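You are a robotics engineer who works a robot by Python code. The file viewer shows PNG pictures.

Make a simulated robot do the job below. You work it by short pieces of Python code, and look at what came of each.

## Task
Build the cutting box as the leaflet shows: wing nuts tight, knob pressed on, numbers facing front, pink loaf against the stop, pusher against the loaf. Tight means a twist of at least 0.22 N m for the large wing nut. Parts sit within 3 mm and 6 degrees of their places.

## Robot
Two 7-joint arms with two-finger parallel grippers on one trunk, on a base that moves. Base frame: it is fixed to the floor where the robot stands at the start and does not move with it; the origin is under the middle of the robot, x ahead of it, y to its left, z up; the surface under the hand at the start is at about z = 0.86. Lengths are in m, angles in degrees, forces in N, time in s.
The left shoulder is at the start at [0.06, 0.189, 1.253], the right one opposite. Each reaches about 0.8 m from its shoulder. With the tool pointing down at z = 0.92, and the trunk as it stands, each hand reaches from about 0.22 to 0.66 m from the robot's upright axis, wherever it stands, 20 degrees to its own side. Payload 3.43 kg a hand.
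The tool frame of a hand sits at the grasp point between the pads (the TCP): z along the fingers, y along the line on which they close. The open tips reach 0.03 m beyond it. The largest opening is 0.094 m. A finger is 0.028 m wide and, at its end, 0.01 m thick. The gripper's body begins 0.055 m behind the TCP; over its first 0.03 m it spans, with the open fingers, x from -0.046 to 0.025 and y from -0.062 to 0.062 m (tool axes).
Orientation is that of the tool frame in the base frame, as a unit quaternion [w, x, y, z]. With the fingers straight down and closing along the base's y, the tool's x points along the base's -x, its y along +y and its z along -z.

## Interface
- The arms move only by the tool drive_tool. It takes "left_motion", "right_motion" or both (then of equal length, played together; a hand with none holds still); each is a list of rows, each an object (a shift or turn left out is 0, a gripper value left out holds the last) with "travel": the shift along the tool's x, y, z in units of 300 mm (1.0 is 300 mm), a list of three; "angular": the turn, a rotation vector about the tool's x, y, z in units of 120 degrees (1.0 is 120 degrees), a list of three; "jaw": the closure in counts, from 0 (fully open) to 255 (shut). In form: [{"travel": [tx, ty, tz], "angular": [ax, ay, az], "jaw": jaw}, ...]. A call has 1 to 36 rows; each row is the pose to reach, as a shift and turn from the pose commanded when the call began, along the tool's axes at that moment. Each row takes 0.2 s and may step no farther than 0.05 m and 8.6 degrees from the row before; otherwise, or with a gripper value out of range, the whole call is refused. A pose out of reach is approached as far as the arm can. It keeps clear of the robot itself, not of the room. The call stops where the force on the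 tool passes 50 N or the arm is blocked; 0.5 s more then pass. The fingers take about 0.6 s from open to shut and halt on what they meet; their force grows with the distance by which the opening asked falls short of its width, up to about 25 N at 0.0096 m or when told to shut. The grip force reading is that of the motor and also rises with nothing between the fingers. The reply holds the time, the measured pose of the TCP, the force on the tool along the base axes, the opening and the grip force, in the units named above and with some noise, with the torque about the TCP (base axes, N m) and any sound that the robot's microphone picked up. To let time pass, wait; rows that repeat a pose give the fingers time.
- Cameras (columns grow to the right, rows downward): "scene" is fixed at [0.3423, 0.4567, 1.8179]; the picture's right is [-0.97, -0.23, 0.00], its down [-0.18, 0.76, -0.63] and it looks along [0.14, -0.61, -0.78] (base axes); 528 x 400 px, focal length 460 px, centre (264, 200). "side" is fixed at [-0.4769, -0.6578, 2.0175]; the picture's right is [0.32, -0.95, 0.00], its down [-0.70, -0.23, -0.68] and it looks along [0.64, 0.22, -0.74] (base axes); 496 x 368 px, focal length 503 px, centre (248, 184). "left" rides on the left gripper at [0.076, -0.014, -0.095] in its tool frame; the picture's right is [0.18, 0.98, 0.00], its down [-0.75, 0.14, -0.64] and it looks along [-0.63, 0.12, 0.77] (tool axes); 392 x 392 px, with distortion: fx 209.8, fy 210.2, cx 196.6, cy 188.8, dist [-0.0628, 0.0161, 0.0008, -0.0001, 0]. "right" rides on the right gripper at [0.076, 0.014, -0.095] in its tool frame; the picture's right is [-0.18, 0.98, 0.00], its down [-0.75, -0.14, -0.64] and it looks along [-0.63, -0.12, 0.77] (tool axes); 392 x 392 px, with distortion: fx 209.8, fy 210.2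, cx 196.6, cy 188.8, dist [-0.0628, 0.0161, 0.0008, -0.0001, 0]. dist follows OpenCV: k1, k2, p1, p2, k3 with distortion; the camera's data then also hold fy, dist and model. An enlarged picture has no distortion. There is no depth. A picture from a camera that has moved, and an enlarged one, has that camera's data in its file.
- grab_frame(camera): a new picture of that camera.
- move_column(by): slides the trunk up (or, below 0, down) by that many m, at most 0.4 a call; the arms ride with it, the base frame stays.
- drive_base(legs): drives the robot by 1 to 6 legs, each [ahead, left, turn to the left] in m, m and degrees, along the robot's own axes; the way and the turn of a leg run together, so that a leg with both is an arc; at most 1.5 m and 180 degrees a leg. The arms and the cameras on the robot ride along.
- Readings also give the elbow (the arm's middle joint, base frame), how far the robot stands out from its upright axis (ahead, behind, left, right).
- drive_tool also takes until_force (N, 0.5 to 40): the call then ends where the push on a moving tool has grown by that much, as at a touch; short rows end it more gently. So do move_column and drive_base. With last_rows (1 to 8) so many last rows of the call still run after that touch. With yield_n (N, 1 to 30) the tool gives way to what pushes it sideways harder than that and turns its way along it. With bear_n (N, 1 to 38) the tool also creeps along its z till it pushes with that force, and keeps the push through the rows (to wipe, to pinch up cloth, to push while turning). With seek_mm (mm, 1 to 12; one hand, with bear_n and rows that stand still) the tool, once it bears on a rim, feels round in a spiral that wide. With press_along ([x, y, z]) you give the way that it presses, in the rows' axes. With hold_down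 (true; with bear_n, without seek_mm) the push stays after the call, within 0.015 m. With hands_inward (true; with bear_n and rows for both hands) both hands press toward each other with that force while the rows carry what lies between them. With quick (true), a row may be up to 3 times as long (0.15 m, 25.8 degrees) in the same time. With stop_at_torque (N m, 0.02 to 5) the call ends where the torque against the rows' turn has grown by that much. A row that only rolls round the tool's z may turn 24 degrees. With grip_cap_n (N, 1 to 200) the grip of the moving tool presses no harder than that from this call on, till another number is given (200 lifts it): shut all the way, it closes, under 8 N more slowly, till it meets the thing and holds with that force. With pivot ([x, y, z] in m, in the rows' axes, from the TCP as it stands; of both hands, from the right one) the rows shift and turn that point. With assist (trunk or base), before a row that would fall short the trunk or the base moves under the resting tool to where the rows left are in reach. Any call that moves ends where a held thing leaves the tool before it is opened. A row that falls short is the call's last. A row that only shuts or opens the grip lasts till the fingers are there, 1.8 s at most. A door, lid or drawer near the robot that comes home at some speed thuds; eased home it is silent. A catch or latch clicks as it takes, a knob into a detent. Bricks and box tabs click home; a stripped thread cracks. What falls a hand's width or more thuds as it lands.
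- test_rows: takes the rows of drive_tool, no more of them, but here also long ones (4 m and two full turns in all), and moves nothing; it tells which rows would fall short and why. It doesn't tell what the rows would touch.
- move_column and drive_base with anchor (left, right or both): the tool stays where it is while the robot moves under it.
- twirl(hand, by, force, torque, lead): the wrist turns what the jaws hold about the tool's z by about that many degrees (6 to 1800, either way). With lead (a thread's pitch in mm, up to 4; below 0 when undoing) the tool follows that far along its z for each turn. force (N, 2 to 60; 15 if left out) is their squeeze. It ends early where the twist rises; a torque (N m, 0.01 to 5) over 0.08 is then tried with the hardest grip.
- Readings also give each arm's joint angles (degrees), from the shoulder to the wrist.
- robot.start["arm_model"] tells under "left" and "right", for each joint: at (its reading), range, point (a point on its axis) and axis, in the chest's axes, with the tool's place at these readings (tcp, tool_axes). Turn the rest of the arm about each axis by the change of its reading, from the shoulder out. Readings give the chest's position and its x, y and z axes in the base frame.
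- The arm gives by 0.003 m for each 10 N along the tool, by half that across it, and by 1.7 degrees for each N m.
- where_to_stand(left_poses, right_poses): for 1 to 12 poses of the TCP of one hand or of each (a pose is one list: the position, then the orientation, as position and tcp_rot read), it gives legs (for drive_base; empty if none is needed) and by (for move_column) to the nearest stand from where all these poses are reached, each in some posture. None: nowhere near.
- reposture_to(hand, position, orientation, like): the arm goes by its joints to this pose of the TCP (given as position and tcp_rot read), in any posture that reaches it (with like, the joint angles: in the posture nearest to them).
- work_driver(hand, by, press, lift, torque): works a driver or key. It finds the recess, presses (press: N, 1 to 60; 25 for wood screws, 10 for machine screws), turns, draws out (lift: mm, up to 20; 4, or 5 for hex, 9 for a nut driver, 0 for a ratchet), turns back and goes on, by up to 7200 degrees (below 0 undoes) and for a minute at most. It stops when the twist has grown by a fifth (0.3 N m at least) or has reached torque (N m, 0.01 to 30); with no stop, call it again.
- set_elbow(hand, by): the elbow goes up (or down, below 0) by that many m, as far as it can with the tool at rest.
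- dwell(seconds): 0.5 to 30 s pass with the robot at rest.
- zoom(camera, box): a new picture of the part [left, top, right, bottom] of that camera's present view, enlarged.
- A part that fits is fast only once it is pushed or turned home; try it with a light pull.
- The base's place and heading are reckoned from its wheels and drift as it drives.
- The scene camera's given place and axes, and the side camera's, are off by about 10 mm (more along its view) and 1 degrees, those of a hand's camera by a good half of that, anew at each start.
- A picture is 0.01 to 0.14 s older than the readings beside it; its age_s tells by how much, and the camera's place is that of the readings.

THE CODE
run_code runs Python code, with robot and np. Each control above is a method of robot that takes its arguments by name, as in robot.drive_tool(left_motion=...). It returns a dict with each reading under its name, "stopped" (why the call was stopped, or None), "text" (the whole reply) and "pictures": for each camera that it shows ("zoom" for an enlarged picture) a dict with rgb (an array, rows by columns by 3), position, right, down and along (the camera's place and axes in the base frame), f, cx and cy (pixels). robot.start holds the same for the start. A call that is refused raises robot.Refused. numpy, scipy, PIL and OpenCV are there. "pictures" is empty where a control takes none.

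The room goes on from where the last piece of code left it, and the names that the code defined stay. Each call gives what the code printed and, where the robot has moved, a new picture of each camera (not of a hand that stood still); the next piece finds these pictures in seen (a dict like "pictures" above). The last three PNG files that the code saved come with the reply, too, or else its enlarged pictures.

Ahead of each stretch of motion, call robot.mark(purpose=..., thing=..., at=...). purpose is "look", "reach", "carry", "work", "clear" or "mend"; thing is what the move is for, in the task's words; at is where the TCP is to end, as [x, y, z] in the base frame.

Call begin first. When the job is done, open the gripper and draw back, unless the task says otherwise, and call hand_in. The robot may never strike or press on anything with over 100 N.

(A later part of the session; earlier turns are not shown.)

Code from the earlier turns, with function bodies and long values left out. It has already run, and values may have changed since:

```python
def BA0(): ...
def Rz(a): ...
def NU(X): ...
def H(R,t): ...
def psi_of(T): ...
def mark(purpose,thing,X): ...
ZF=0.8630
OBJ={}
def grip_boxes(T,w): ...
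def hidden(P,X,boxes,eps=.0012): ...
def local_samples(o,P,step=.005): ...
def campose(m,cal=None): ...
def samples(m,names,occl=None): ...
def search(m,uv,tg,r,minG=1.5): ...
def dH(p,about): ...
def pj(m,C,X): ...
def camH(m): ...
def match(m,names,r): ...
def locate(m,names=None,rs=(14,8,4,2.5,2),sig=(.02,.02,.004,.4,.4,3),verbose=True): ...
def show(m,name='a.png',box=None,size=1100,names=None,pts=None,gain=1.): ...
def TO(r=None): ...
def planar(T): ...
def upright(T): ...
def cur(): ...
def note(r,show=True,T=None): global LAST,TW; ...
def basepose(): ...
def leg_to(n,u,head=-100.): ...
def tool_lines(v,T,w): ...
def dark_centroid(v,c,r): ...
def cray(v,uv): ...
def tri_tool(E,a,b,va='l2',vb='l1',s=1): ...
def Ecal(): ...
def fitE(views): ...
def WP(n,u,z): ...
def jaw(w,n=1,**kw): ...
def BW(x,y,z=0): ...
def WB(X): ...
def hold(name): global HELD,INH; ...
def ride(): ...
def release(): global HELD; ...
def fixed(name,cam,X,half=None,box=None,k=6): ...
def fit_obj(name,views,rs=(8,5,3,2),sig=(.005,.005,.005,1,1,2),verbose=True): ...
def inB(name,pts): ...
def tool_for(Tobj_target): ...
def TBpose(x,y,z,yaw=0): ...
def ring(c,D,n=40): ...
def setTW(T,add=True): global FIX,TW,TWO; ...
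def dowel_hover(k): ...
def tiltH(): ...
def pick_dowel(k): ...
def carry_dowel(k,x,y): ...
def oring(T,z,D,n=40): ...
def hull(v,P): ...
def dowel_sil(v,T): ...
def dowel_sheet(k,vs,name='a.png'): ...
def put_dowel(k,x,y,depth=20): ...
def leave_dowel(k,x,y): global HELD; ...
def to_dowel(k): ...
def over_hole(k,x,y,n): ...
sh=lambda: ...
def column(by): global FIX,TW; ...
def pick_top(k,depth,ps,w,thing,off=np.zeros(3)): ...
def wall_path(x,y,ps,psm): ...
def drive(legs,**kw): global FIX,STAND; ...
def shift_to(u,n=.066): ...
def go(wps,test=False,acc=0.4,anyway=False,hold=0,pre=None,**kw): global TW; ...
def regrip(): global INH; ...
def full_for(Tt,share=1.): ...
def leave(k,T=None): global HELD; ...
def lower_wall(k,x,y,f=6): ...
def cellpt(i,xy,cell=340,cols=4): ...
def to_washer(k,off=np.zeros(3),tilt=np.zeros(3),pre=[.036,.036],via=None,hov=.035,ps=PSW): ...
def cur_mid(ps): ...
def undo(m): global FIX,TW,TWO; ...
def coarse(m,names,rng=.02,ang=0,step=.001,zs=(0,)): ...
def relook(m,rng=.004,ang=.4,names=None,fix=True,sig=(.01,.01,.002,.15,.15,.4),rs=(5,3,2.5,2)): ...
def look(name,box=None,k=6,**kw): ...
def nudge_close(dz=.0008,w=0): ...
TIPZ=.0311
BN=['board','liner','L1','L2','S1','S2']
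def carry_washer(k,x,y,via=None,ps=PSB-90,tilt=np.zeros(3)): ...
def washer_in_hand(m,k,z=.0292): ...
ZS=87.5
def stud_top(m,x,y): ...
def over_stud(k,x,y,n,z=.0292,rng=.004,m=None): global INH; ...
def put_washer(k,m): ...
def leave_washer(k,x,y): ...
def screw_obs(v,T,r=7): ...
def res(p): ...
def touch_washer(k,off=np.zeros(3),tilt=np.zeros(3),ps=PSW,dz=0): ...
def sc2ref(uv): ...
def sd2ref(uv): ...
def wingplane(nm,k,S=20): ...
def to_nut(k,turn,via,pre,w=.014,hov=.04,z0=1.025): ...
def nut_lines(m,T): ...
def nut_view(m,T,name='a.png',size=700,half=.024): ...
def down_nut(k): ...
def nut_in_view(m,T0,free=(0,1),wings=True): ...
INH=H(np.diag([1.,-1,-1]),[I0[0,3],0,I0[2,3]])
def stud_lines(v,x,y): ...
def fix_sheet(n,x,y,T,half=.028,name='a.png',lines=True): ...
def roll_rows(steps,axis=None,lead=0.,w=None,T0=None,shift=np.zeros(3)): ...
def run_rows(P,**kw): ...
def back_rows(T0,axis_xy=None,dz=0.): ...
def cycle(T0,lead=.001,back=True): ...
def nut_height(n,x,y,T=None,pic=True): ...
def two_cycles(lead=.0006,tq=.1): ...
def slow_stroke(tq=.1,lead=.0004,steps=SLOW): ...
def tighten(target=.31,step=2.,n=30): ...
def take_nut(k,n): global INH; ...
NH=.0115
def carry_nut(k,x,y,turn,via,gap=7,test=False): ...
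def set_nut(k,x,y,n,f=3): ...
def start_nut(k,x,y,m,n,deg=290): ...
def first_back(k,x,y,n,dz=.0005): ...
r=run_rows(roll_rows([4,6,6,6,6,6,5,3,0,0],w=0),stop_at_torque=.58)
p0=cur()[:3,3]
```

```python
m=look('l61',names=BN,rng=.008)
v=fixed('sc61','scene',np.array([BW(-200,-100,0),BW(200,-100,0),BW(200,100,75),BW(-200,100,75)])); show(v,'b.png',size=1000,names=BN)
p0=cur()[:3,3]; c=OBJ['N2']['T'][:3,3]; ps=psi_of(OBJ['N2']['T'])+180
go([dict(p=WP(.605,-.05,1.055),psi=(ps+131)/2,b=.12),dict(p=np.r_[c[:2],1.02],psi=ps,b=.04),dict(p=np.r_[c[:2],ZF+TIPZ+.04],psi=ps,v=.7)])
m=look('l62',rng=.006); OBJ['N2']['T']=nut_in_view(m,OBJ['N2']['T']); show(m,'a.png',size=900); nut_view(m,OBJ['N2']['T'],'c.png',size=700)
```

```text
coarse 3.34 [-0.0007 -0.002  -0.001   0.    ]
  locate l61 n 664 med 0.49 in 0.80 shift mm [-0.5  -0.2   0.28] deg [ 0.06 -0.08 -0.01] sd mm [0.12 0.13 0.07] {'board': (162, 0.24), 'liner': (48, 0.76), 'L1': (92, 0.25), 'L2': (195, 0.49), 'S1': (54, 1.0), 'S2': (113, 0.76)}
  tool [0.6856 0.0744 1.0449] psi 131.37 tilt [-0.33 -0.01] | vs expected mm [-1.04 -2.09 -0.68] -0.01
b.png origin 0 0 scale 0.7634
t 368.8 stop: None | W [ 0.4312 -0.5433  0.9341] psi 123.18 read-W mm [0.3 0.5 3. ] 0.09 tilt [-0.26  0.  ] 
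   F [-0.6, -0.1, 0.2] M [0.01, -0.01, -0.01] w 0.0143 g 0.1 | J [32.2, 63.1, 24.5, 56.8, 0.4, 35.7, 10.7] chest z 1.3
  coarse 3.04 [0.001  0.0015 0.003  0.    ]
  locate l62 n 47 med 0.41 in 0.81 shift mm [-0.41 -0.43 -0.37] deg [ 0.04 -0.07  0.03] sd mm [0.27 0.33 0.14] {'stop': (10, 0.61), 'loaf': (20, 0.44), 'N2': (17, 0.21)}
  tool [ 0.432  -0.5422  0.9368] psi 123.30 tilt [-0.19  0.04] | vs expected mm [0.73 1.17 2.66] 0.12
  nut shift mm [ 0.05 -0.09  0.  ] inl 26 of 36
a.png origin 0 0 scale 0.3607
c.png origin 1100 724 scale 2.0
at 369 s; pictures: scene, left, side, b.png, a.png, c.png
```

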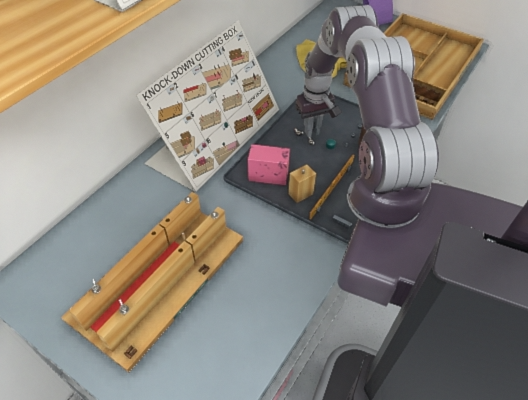

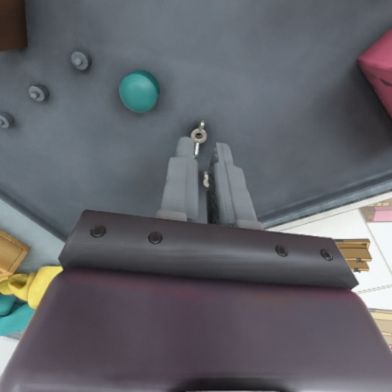

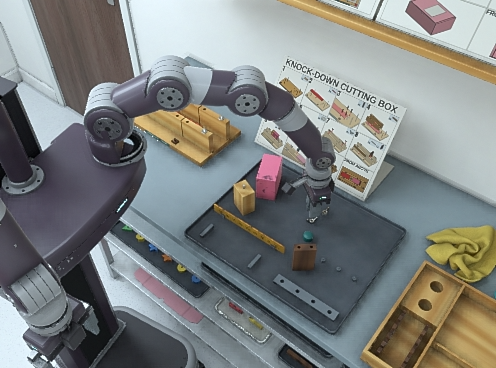

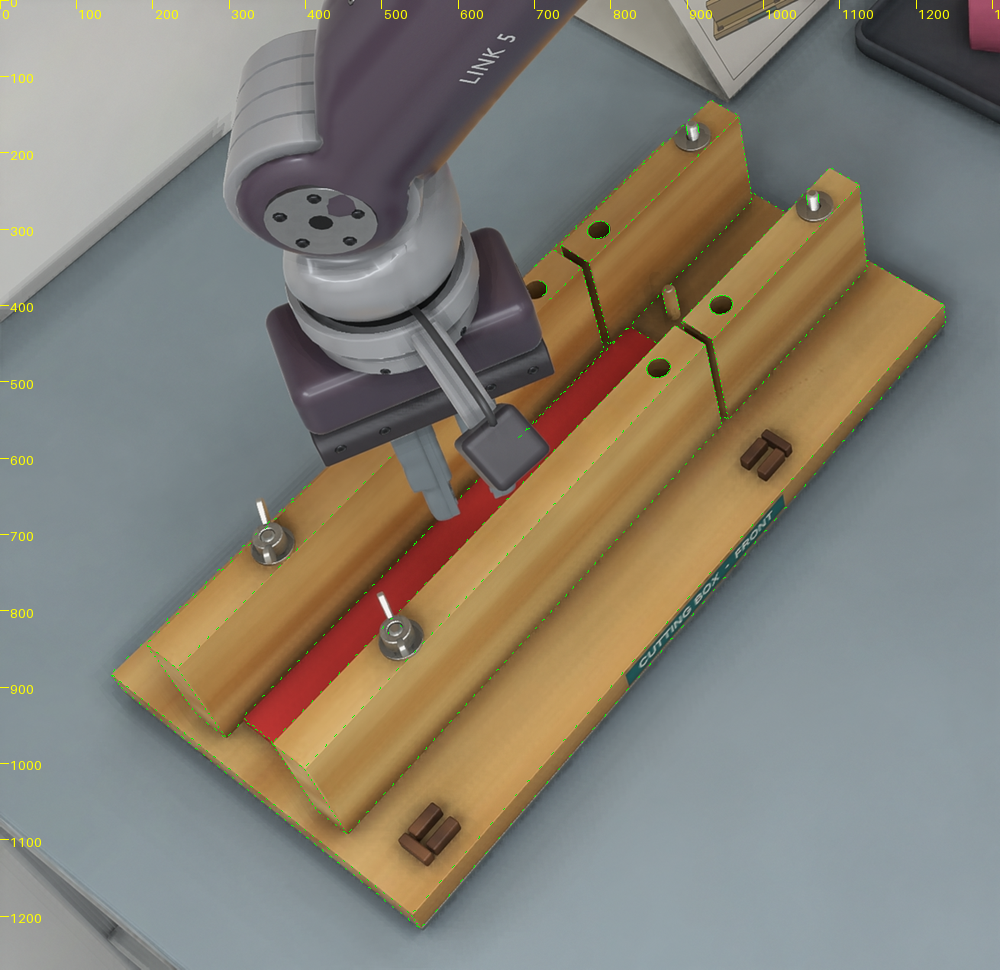

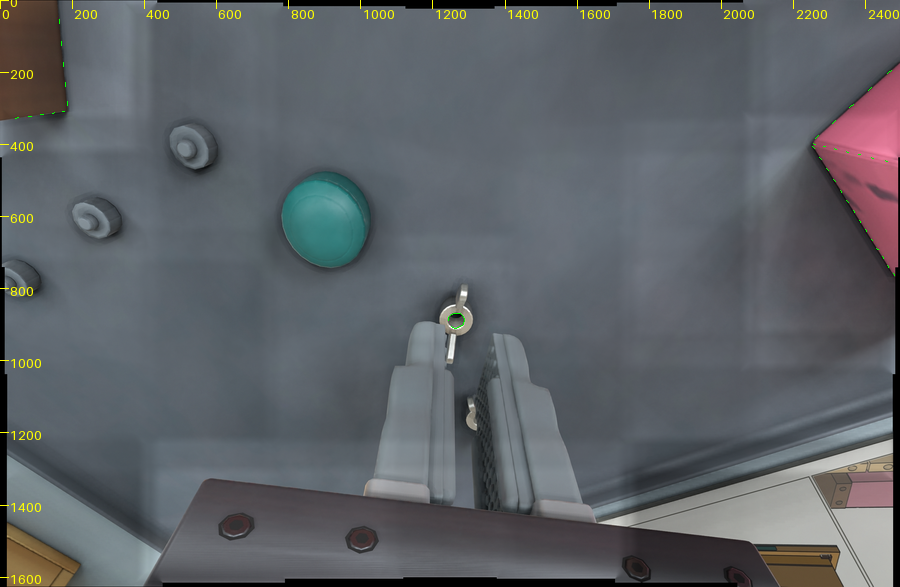

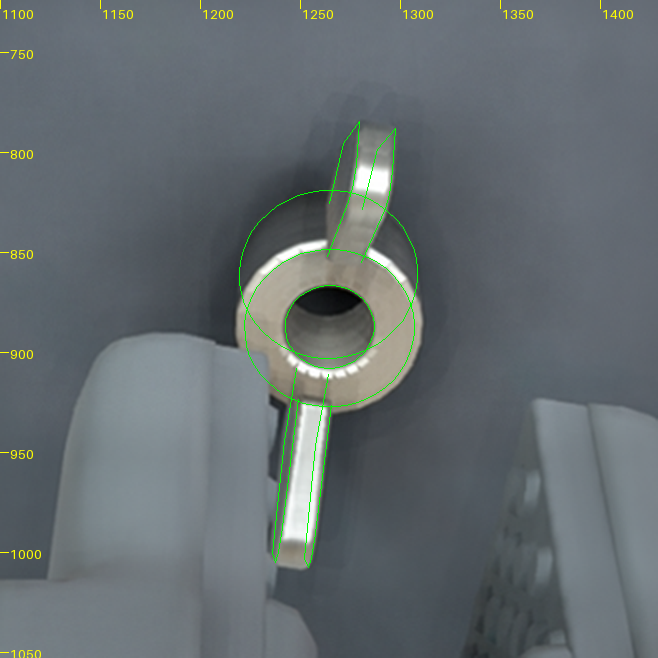

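```python
m=take_nut('N2',63)
```

```text
t 369.9 stop: None | W [ 0.4313 -0.5434  0.9056] psi 123.18 read-W mm [-0.5 -0.9 -1.8] 0.12 tilt [-0.26  0.  ] 
   F [0.4, 0.6, 0.1] M [0.0, -0.03, 0.0] w 0.0143 g 0.1 | J [32.1, 69.2, 23.4, 52.5, 0.4, 34.9, 10.8] chest z 1.3
  coarse 2.03 [-0.0005  0.0005 -0.001   0.4   ]
  locate l63 n 17 med 0.22 in 0.94 shift mm [ 0.36  0.52 -0.22] deg [ 0.03 -0.01 -0.3 ] sd mm [0.36 0.54 0.31] {'loaf': (3, 0.22), 'N2': (14, 0.22)}
  tool [ 0.431  -0.5427  0.9044] psi 123.40 tilt [-0.25  0.03] | vs expected mm [-0.28  0.7  -1.24] 0.22
  nut shift mm [ 0.06 -0.14  0.  ] inl 19 of 36
  nut in tool [-0.98 -0.06 32.33]
a.png origin 1086 817 scale 2.0
t 370.4 stop: None | W [ 0.431  -0.5427  0.9044] psi 123.18 read-W mm [-0.1  1.2  0.7] 0.12 tilt [-0.26  0.  ] 
   F [0.1, 0.5, -0.3] M [0.04, -0.02, 0.01] w 0.0019 g 25.6 | J [32.0, 69.3, 23.4, 52.5, 0.4, 35.0, 10.9] chest z 1.3
in hand [-0.7391 -0.1492 32.3362]
at 370 s; pictures: scene, left, side, a.png
```

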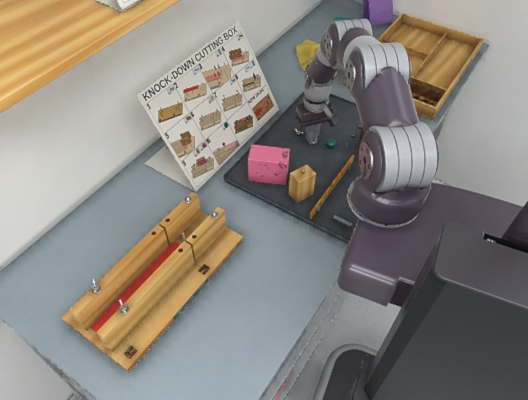

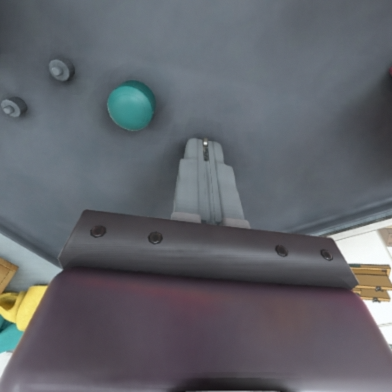

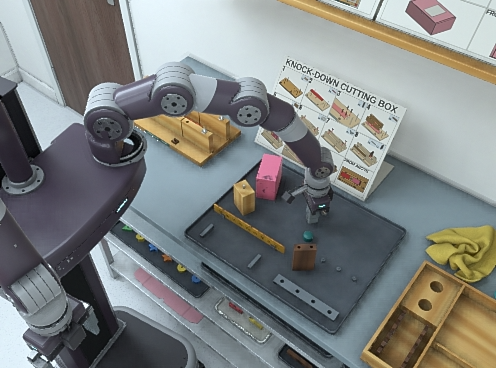

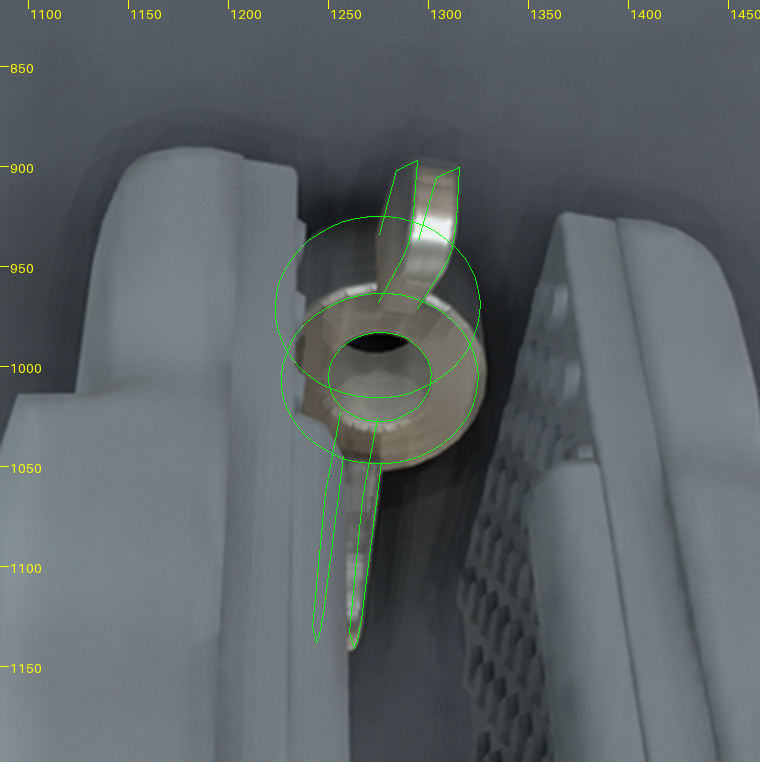

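```python
carry_nut('N2',170,40.5,195,WP(.635,-.14,1.06),gap=8)
m=look('l64',names=BN,rng=.006); print('nut hub top over board',WB(OBJ['N2']['T'][:3,3]).round(2)); show(m,'b.png',size=1000); fix_sheet(64,170,40.5,OBJ['N2']['T'])
```

```text
t 377.3 stop: None | W [ 0.678  -0.1771  1.0185] psi -41.82 read-W mm [-0.3  0.  -1.5] -0.16 tilt [-0.62 -0.02] 
   F [0.4, -0.1, -0.2] M [0.01, -0.04, -0.03] w 0.0025 g 24.9 | J [88.4, 41.6, 30.6, 75.8, 0.2, 32.6, 149.5] chest z 1.2988
  coarse 3.47 [ 0.001  0.    -0.003  0.   ]
  locate l64 n 379 med 0.40 in 0.74 shift mm [ 0.28 -0.05  0.82] deg [-0.04 -0.04  0.07] sd mm [0.15 0.2  0.11] {'board': (49, 0.51), 'liner': (44, 0.68), 'L1': (103, 0.22), 'L2': (43, 1.26), 'S1': (117, 0.36), 'S2': (23, 0.84)}
  tool [ 0.6793 -0.1773  1.0162] psi -41.91 tilt [-0.57 -0.06] | vs expected mm [ 1.31 -0.23 -2.27] -0.09
nut hub top over board [169.89  41.51 102.24]
b.png origin 0 0 scale 0.4008
at 377 s; pictures: scene, left, side, b.png, a.png
```

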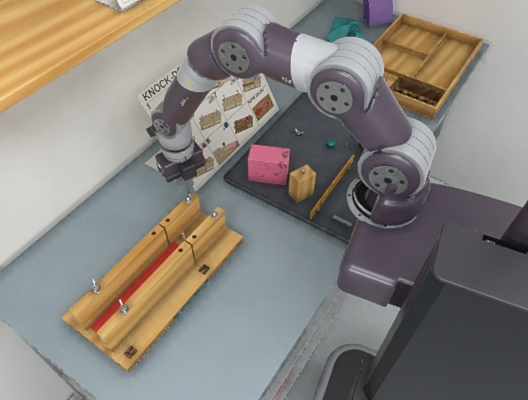

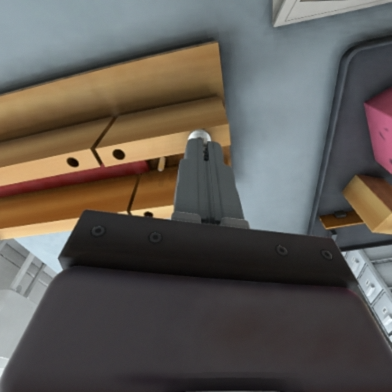

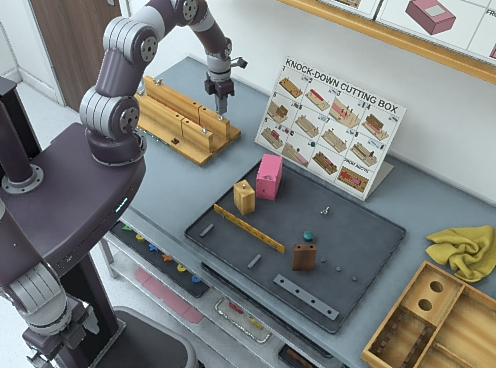

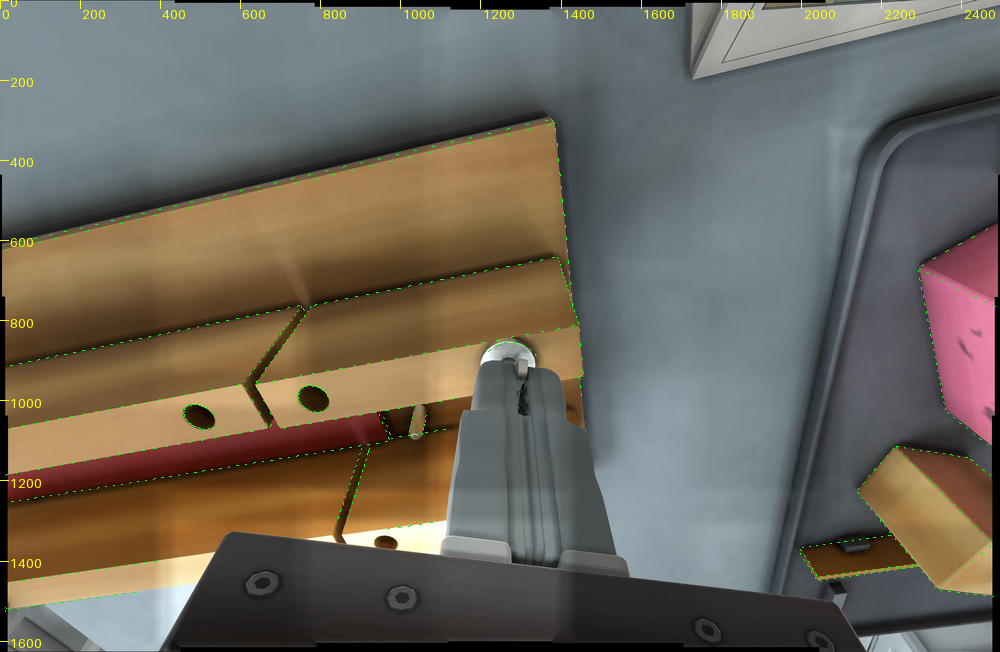

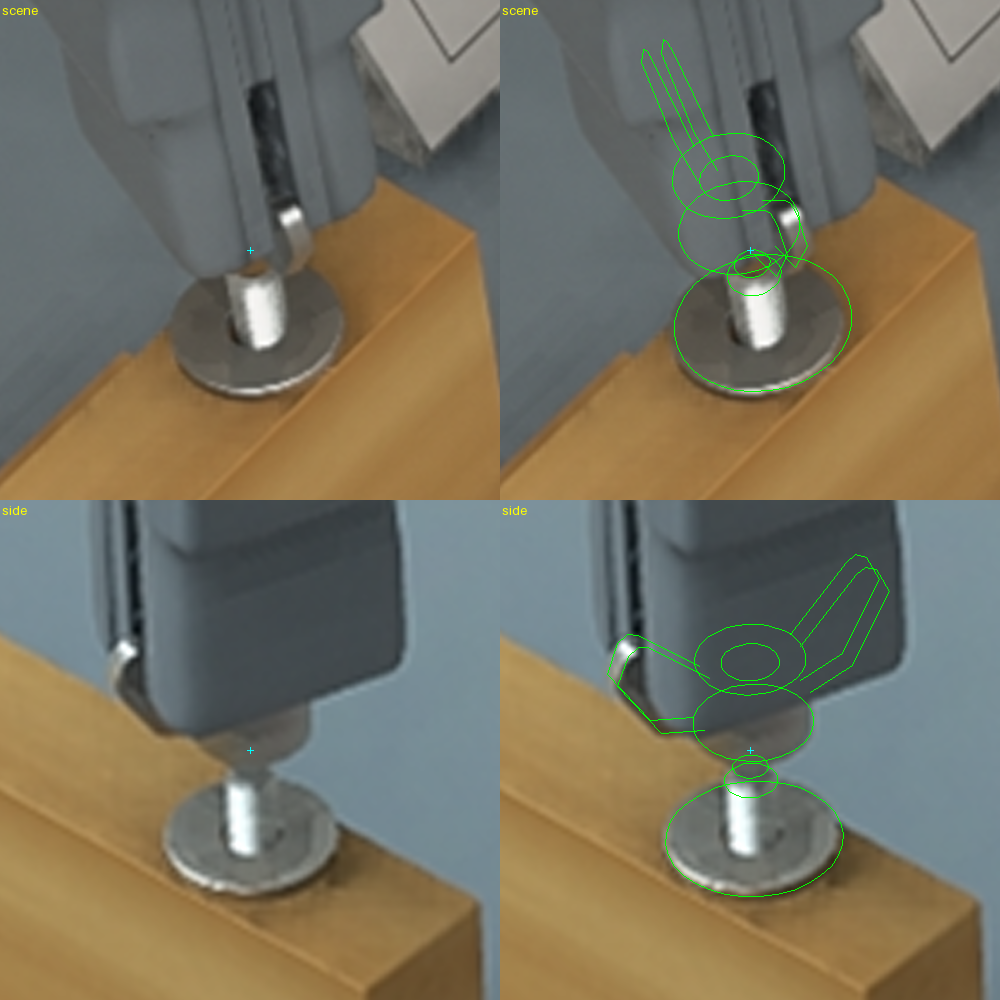

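```python
INH[:3,3]=[-.00135,0,.0331]; ride(); print(WB(OBJ['N2']['T'][:3,3])); m=set_nut('N2',170,40.5,65)
```

```text
[169.6119  41.4592 101.4669]
t 379.4 stop: None | W [ 0.6782 -0.1773  1.0036] psi -41.84 read-W mm [ 1.5  1.1 -0. ] -0.01 tilt [-0.58  0.09] 
   F [1.1, 1.1, 1.5] M [0.03, -0.08, -0.01] w 0.0025 g 24.9 | J [88.4, 43.1, 31.0, 75.0, 0.1, 31.3, 149.6] chest z 1.2988
    ["stopped in row 7 (left hand): the force on the tool changed by as much as was asked; the commanded pose now lies on the row's line, as far along as the tool got"]
  coarse 3.49 [0.0005 0.0005 0.     0.    ]
  locate l65 n 358 med 0.44 in 0.72 shift mm [-0.2   0.01  1.06] deg [-0.13 -0.11 -0.  ] sd mm [0.15 0.19 0.11] {'board': (46, 0.81), 'liner': (43, 0.61), 'L1': (97, 0.24), 'L2': (37, 1.53), 'S1': (118, 0.42), 'S2': (17, 0.84)}
  tool [ 0.6787 -0.177   1.0045] psi -41.86 tilt [-0.47 -0.05] | vs expected mm [0.5  0.27 0.82] -0.02
  nut hub top over board [169.68  40.63  89.71]
at 379 s; pictures: scene, left, side, a.png
```

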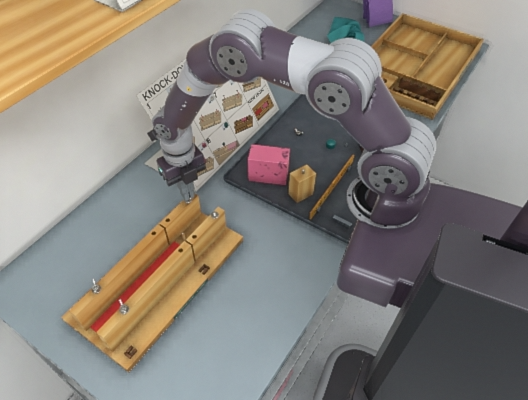

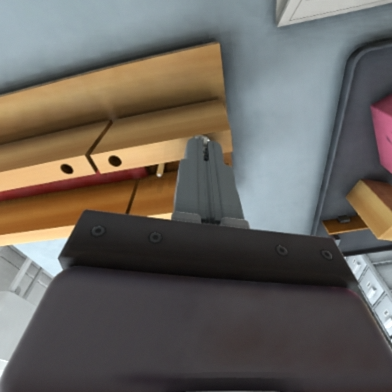

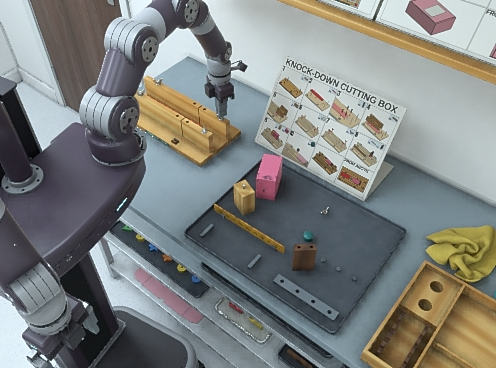

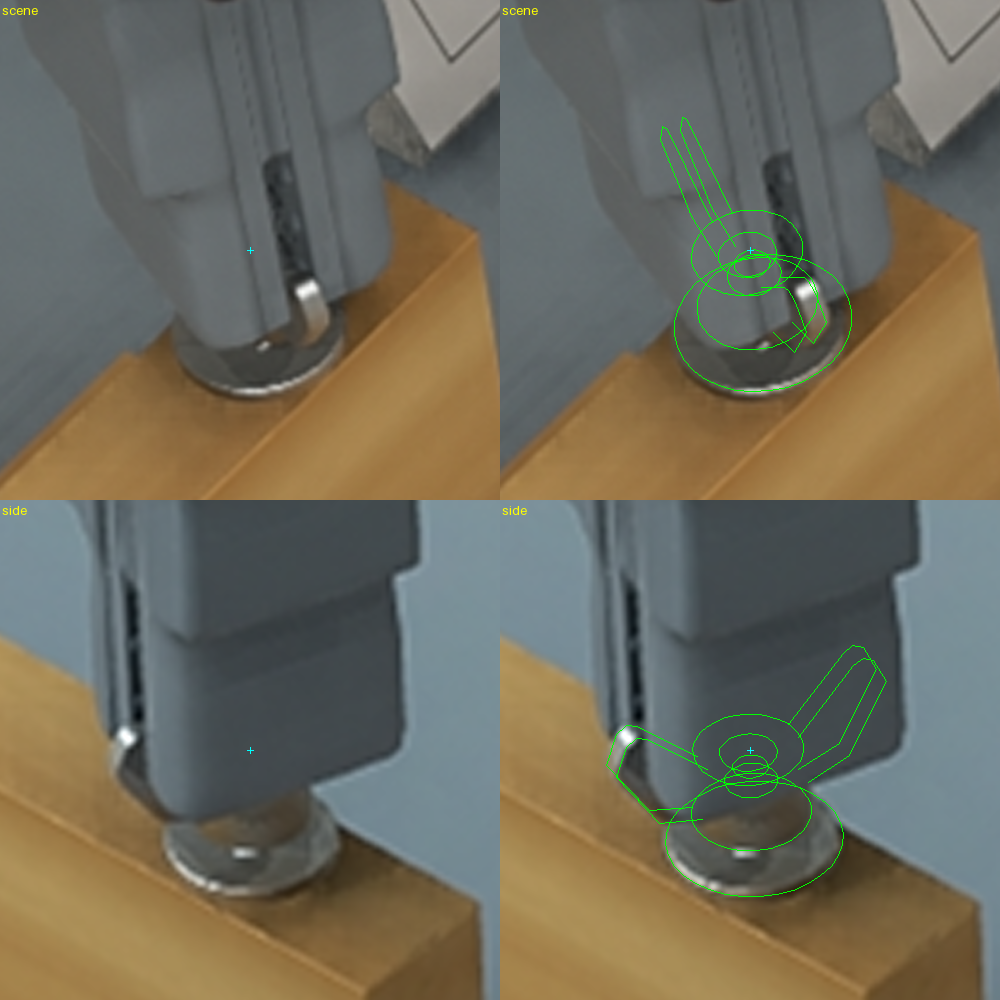

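```python
r,m=start_nut('N2',170,40.5,m,66)
if not r['stopped']:
    tz=WB(m['T'][:3,3])[2]-31.1; m=first_back('N2',170,40.5,67,dz=(92.4-tz)/1000)
```

```text
t 383.4 stop: None | W [ 0.6789 -0.1755  1.0039] psi 28.14 read-W mm [-0.6 -1.4  0. ] -0.09 tilt [-0.08 -0.14] 
   F [-0.6, -1.2, 2.2] M [-0.05, -0.03, 0.06] w 0.0025 g 25.2 | J [88.6, 42.7, 31.8, 74.7, 0.4, 30.9, -140.9] chest z 1.2989
  coarse 3.18 [-0.001  -0.0005 -0.001   0.4   ]
  locate l66 n 353 med 0.46 in 0.73 shift mm [ 0.47 -0.33  0.98] deg [ 0.04  0.05 -0.06] sd mm [0.1  0.12 0.08] {'board': (27, 0.65), 'liner': (34, 0.74), 'L1': (21, 0.74), 'L2': (52, 0.58), 'S1': (98, 0.27), 'S2': (121, 0.46)}
  tool [ 0.6787 -0.1761  1.0039] psi 28.39 tilt [-0.13 -0.1 ] | vs expected mm [-0.2  -0.57  0.  ] 0.25
  hub top 89.70239666451153 -> [170.25  40.84  89.11]
t 386.0 stop: None | W [ 0.6772 -0.1764  1.0052] psi -151.85 read-W mm [-0.8  0.5  0.1] 0.13 tilt [-0.41 -0.23] 
   F [-0.1, 0.4, 0.3] M [0.03, 0.02, 0.01] w 0.042 g 0.1 | J [88.5, 42.6, 31.6, 75.2, 0.6, 30.8, 39.3] chest z 1.2988
  coarse 3.31 [-0.002  -0.0005 -0.001   0.    ]
  locate l67 n 514 med 0.42 in 0.78 shift mm [ 0.42 -0.09 -0.72] deg [0.08 0.13 0.02] sd mm [0.1  0.13 0.1 ] {'board': (176, 0.29), 'liner': (47, 1.18), 'L2': (101, 0.29), 'S1': (64, 0.92), 'S2': (126, 0.43)}
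  tool [ 0.6754 -0.1768  1.0034] psi -151.70 tilt [-0.54 -0.15] | vs expected mm [-1.84 -0.42 -1.78] 0.15
  stud top [170.48  40.61  87.5 ] dia 4.08 q 0.20 used
  hub top about 89.6 tips [171.05  38.93  90.62]
a.png origin 1081 826 scale 2.0
at 386 s; pictures: scene, left, side, a.png
```

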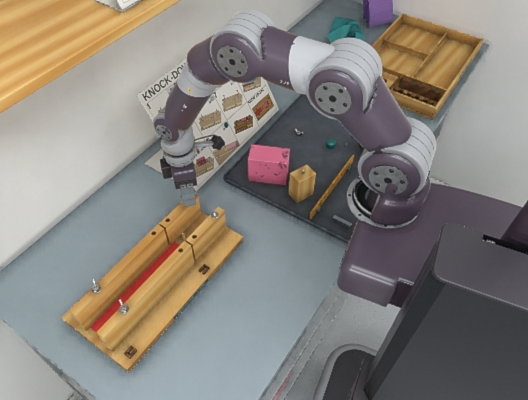

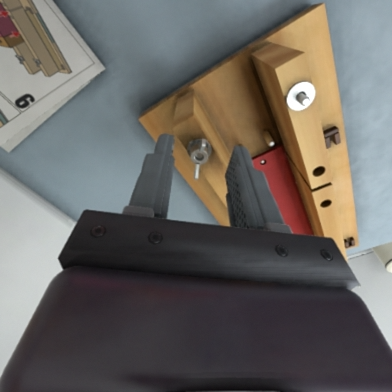

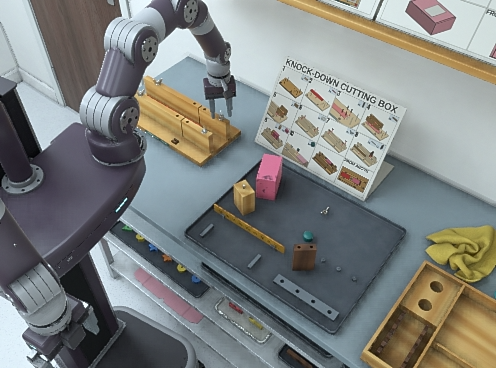

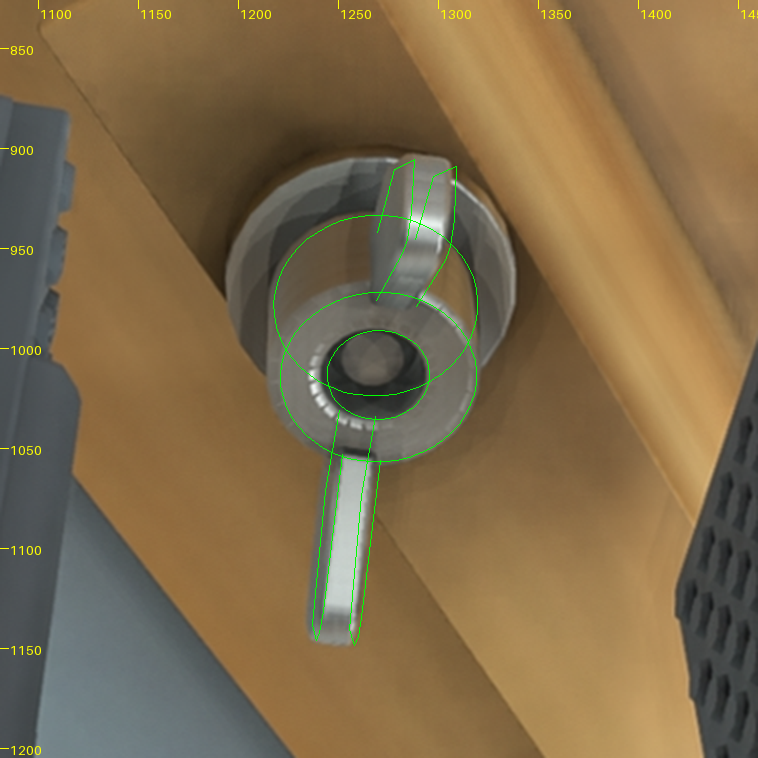

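```python
def recentre(m,s,tipz,share=.75):
    T1=cur(); tip=(m['T']@[0,0,.028,1])[:3]; d=s-tip; d[2]=0; T1[:3,3]+=share*d+[0,0,(tipz-(WB(m['T'][:3,3])[2]-31.1))/1000]; print('  shift',((T1-cur())[:3,3]*1000).round(2)); return T1
T1=recentre(m,BW(170.3,40.6,ZS),91.)
r=run_rows([(T1,.02)]+cycle(T1,.0007),stop_at_torque=.1); m=nut_height(68,170,40.5)
```

```text
shift [1.57 0.13 0.38]
t 390.6 stop: None | W [ 0.6788 -0.1763  1.0052] psi -151.85 read-W mm [-1.6  0.3 -1.3] 0.13 tilt [-0.41 -0.23] 
   F [0.2, -0.2, 0.0] M [0.01, 0.02, 0.0] w 0.042 g 0.0 | J [88.6, 42.9, 31.4, 75.1, 0.6, 31.0, 39.2] chest z 1.2988
  coarse 3.32 [-0.002  -0.0005 -0.002   0.    ]
  locate l68 n 507 med 0.44 in 0.77 shift mm [ 0.17 -0.24 -0.07] deg [ 0.11  0.08 -0.03] sd mm [0.1  0.12 0.1 ] {'board': (174, 0.24), 'liner': (43, 1.0), 'L2': (100, 0.29), 'S1': (64, 1.19), 'S2': (126, 0.56)}
  tool [ 0.6769 -0.1768  1.0031] psi -151.75 tilt [-0.49 -0.12] | vs expected mm [-1.94 -0.58 -2.05] 0.10
  stud top [170.56  40.55  87.5 ] dia 4.23 q 0.30 used
  hub top about 89.4 tips [170.55  40.31  90.38]
a.png origin 1087 817 scale 2.0
at 391 s; pictures: scene, side, a.png
```

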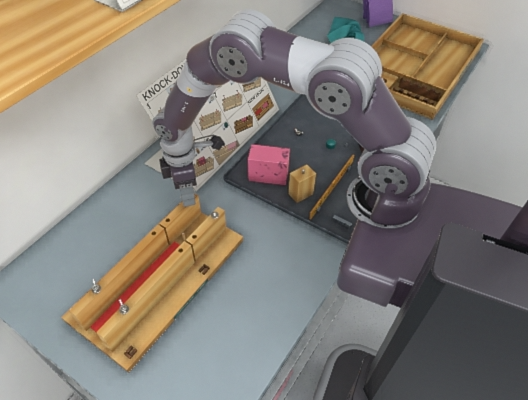

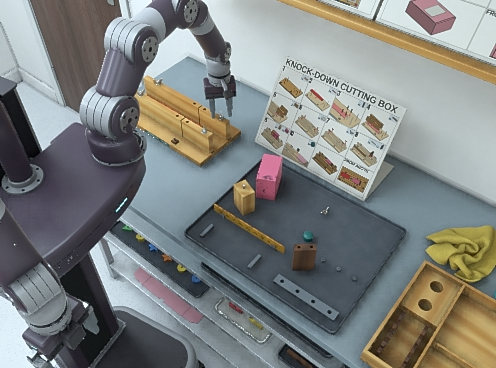

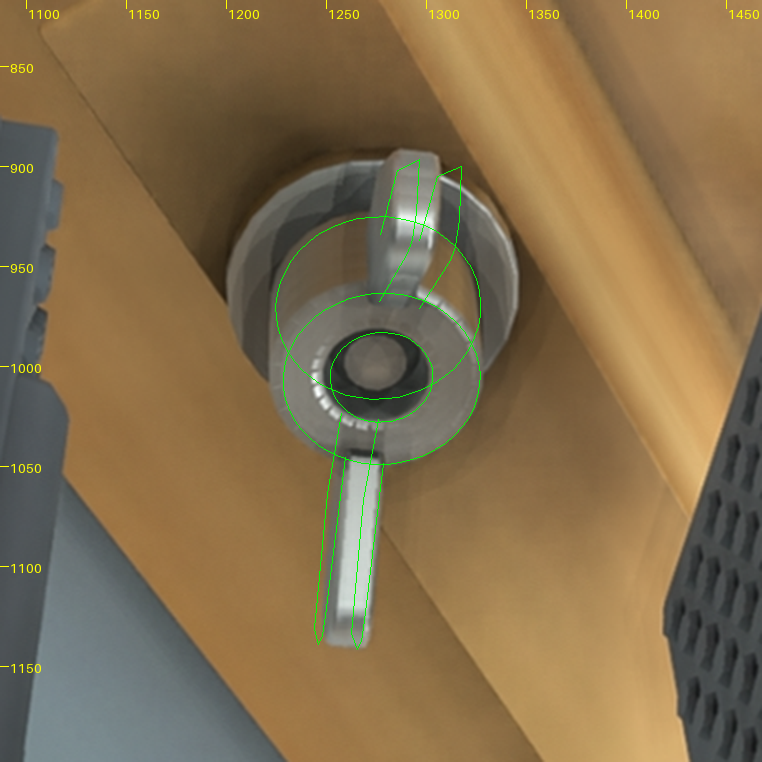

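```python
r=two_cycles(lead=.0005)
if not r['stopped']: r=two_cycles(lead=.0005)
if not r['stopped']: r=run_rows(cycle(cur(),.0003),stop_at_torque=.1)
if not r['stopped']: m=nut_height(69,170,40.5)
```

```text
t 399.7 stop: None | W [ 0.6788 -0.1763  1.0047] psi -151.85 read-W mm [-0.9  0.3 -0.7] 0.38 tilt [-0.3 -0.2] 
   F [1.4, 0.1, 1.0] M [-0.02, 0.0, 0.02] w 0.042 g 0.0 | J [88.6, 43.0, 31.3, 75.1, 0.5, 30.8, 39.6] chest z 1.2988
t 408.5 stop: None | W [ 0.6788 -0.1763  1.0042] psi -151.85 read-W mm [-0.9  0.6 -0.7] 0.13 tilt [-0.11 -0.03] 
   F [0.5, 0.8, 0.4] M [0.01, -0.05, 0.01] w 0.042 g 0.1 | J [88.5, 43.0, 31.3, 75.1, 0.1, 30.6, 39.7] chest z 1.2988
t 413.2 stop: None | W [ 0.6788 -0.1763  1.004 ] psi -151.85 read-W mm [-0.8  1.8 -2. ] 0.27 tilt [-0.36  0.02] 
   F [0.3, -0.7, -0.3] M [0.03, -0.01, -0.02] w 0.042 g 0.2 | J [88.5, 43.0, 31.4, 75.0, 0.2, 30.8, 39.8] chest z 1.2988
  coarse 3.25 [-0.0025 -0.001  -0.002   0.4   ]
  locate l69 n 507 med 0.40 in 0.77 shift mm [-0.35  0.22  0.05] deg [ 0.06  0.07 -0.27] sd mm [0.1  0.11 0.09] {'board': (175, 0.25), 'liner': (44, 1.01), 'L2': (96, 0.26), 'S1': (66, 1.03), 'S2': (126, 0.56)}
  tool [ 0.6767 -0.177   1.0021] psi -151.45 tilt [-0.43  0.08] | vs expected mm [-2.15 -0.73 -1.96] 0.40
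  stud top [169.98  40.85  87.5 ] dia 4.49 q 0.37 NOT used
  hub top about 86.9 tips [170.76  40.17  89.32]
a.png origin 1088 814 scale 2.0
at 413 s; pictures: scene, side, a.png
```

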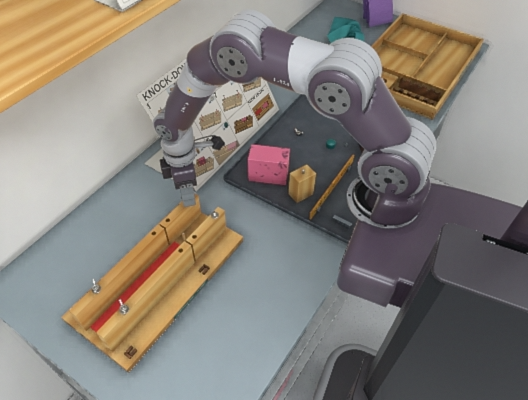

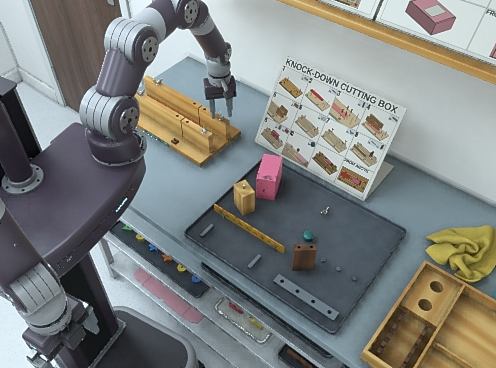

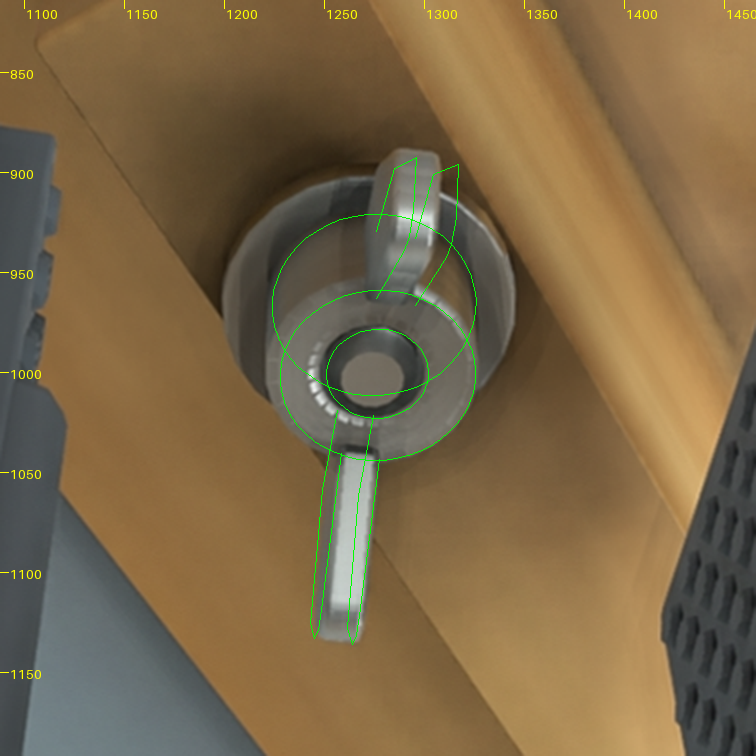

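```python
LASTS=[10,14,14,12,10,8,7,6,6,5,5,3,0,0]
def last_stroke():
    T0=cur(); return run_rows([(T0,0)]+roll_rows(LASTS,T0=T0,w=0),stop_at_torque=.5)
r=last_stroke()
```

```text
t 418.4 stop: None | W [ 0.6788 -0.1763  1.004 ] psi 108.15 read-W mm [ 0.1  1.1 -1.2] 0.61 tilt [-0.51  0.07] 
   F [0.0, 0.8, 0.3] M [0.05, -0.03, 0.32] w 0.0022 g 25.0 | J [88.6, 43.1, 31.5, 74.7, 0.2, 31.0, -59.9] chest z 1.2988
at 418 s; pictures: scene, left, side
```

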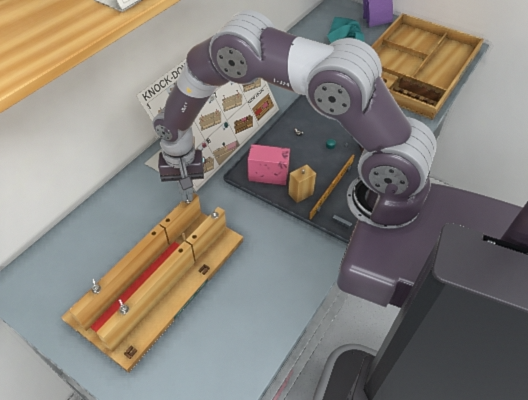

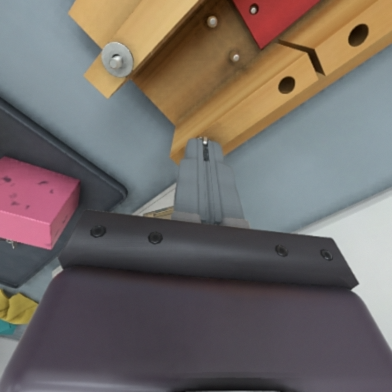

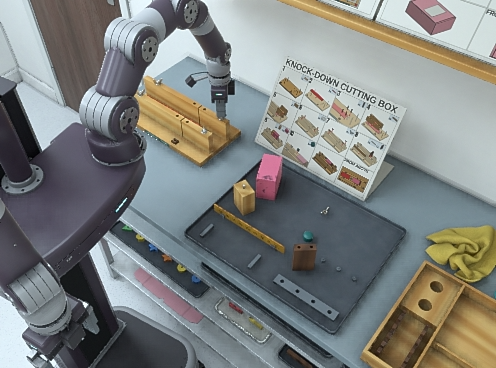

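```python
m=look('l70',names=BN,rng=.003)
OBJ['N2']['T']=H(Rz(np.radians(psi_of(cur()))),BW(170,40.5,86.2)); OBJ['N2']['skip']=True
wp,pre=to_nut('N3',45,WP(.665,-.15,1.04),[.014],z0=1.035); go(wp,pre=pre); m=look('l71',rng=.006); show(m,'a.png',size=900)
OBJ['N3']['T']=nut_in_view(m,OBJ['N3']['T']); nut_view(m,OBJ['N3']['T'],'b.png',size=700)
```

```text
coarse 3.44 [-0.0015  0.0005 -0.002   0.4   ]
  locate l70 n 308 med 0.70 in 0.64 shift mm [ 0.11  0.31 -0.44] deg [-0.05  0.01 -0.18] sd mm [0.14 0.16 0.06] {'board': (68, 0.53), 'liner': (27, 1.01), 'L1': (49, 0.28), 'S1': (106, 1.18), 'S2': (58, 0.37)}
  tool [ 0.6776 -0.1756  1.0017] psi 108.99 tilt [-0.52  0.02] | vs expected mm [-1.22  0.63 -2.39] 0.84
psi 153.2377879521789 turn 45.00561226548736
t 422.9 stop: None | W [ 0.4752 -0.5722  0.9341] psi 153.24 read-W mm [-1.5 -1.3  1.4] -0.05 tilt [-0.58  0.01] 
   F [0.4, 1.1, 0.3] M [0.01, 0.03, -0.01] w 0.0137 g 0.0 | J [35.3, 75.5, 15.0, 42.8, 0.8, 47.0, 37.3] chest z 1.2994
  coarse 3.41 [-0.001  -0.0005  0.001   0.    ]
  locate l71 n 42 med 0.45 in 0.90 shift mm [-0.59 -0.13  0.31] deg [ 0.08 -0.03 -0.15] sd mm [0.42 0.53 0.42] {'loaf': (22, 0.45), 'N3': (20, 0.37)}
  tool [ 0.4736 -0.5729  0.9354] psi 153.05 tilt [-0.56  0.09] | vs expected mm [-1.59 -0.68  1.31] -0.19
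a.png origin 0 0 scale 0.3607
  nut shift mm [0.14 0.   0.  ] inl 25 of 36
b.png origin 1117 738 scale 2.0
at 423 s; pictures: scene, left, side, a.png, b.png
```

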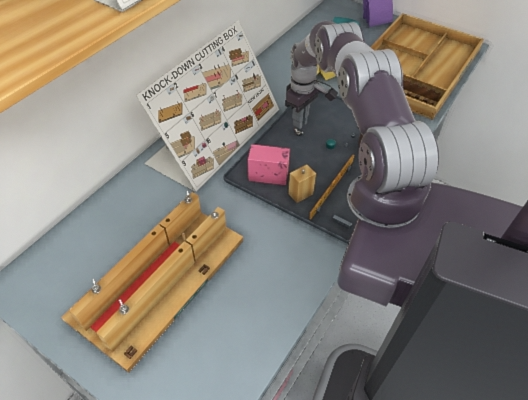

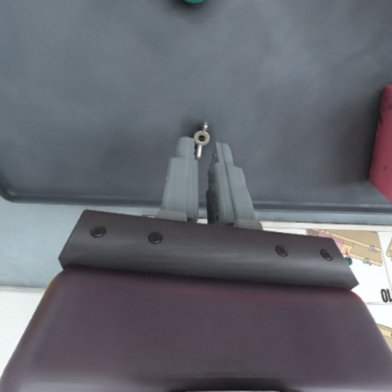

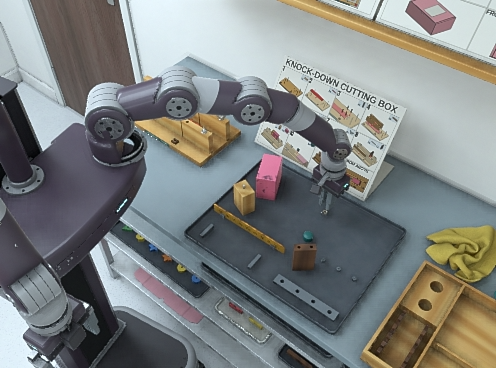

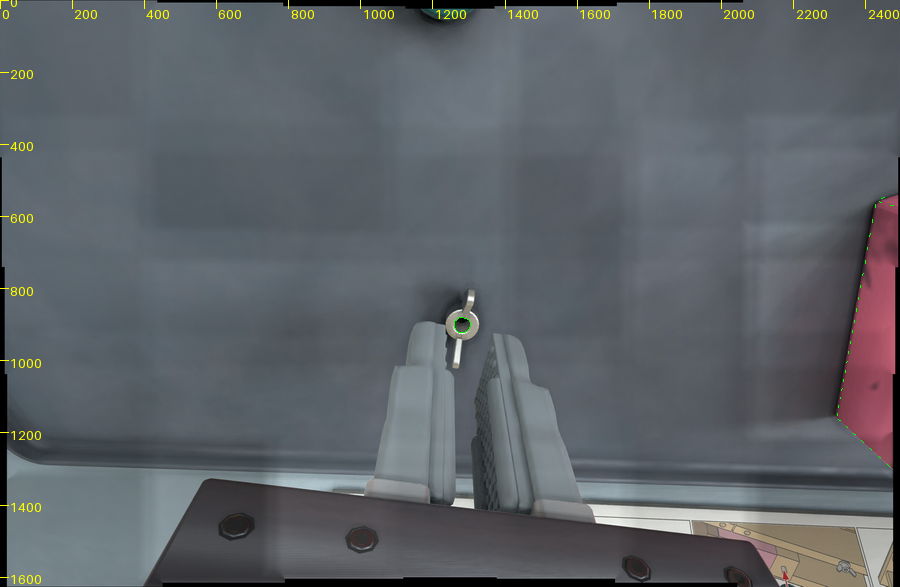

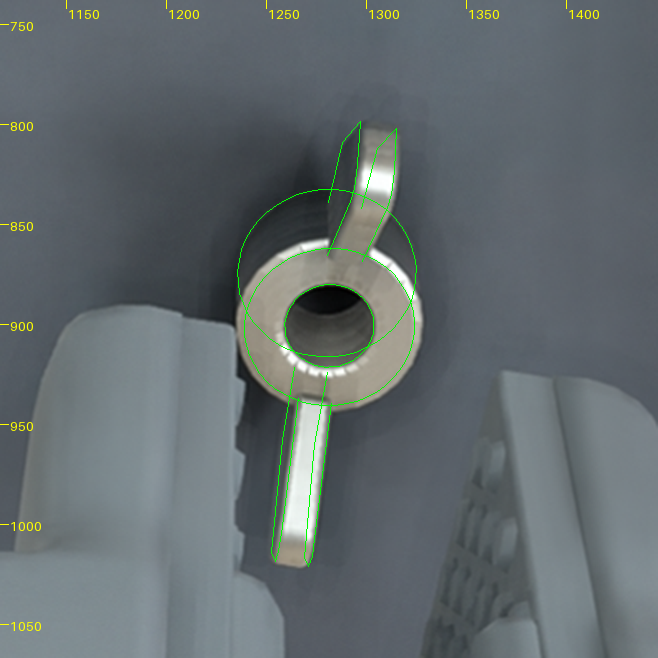

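```python
m=take_nut('N3',72)
```

```text
t 424.4 stop: None | W [ 0.4754 -0.5722  0.9056] psi 153.24 read-W mm [-0.7  1.6 -0.3] -0.14 tilt [-0.58  0.01] 
   F [-0.6, 0.1, 0.1] M [0.02, 0.0, 0.02] w 0.0137 g 0.1 | J [35.4, 81.8, 13.1, 38.4, 0.8, 46.9, 37.1] chest z 1.2994
  coarse 3.14 [0.     0.0005 0.001  0.    ]
  locate l72 n 22 med 0.24 in 0.86 shift mm [-0.67  0.15  0.37] deg [ 0.04 -0.02 -0.15] sd mm [0.36 0.5  0.6 ] {'loaf': (9, 0.45), 'N3': (13, 0.23)}
  tool [ 0.4747 -0.5717  0.907 ] psi 152.96 tilt [-0.56  0.05] | vs expected mm [-0.68  0.52  1.39] -0.28
  nut shift mm [ 0.03 -0.11  0.  ] inl 21 of 36
  nut in tool [-1.24 -0.12 34.96]
a.png origin 1087 811 scale 2.0
t 425.0 stop: None | W [ 0.4747 -0.5717  0.907 ] psi 153.17 read-W mm [-0.5 -0.9  1.1] -0.16 tilt [-0.29  0.3 ] 
   F [-1.1, -0.6, 0.0] M [0.0, 0.01, 0.0] w 0.0017 g 25.0 | J [35.3, 81.7, 13.1, 38.4, 0.1, 46.9, 37.8] chest z 1.2994
in hand [-0.8433 -0.1611 34.9691]
at 425 s; pictures: scene, left, side, a.png
```

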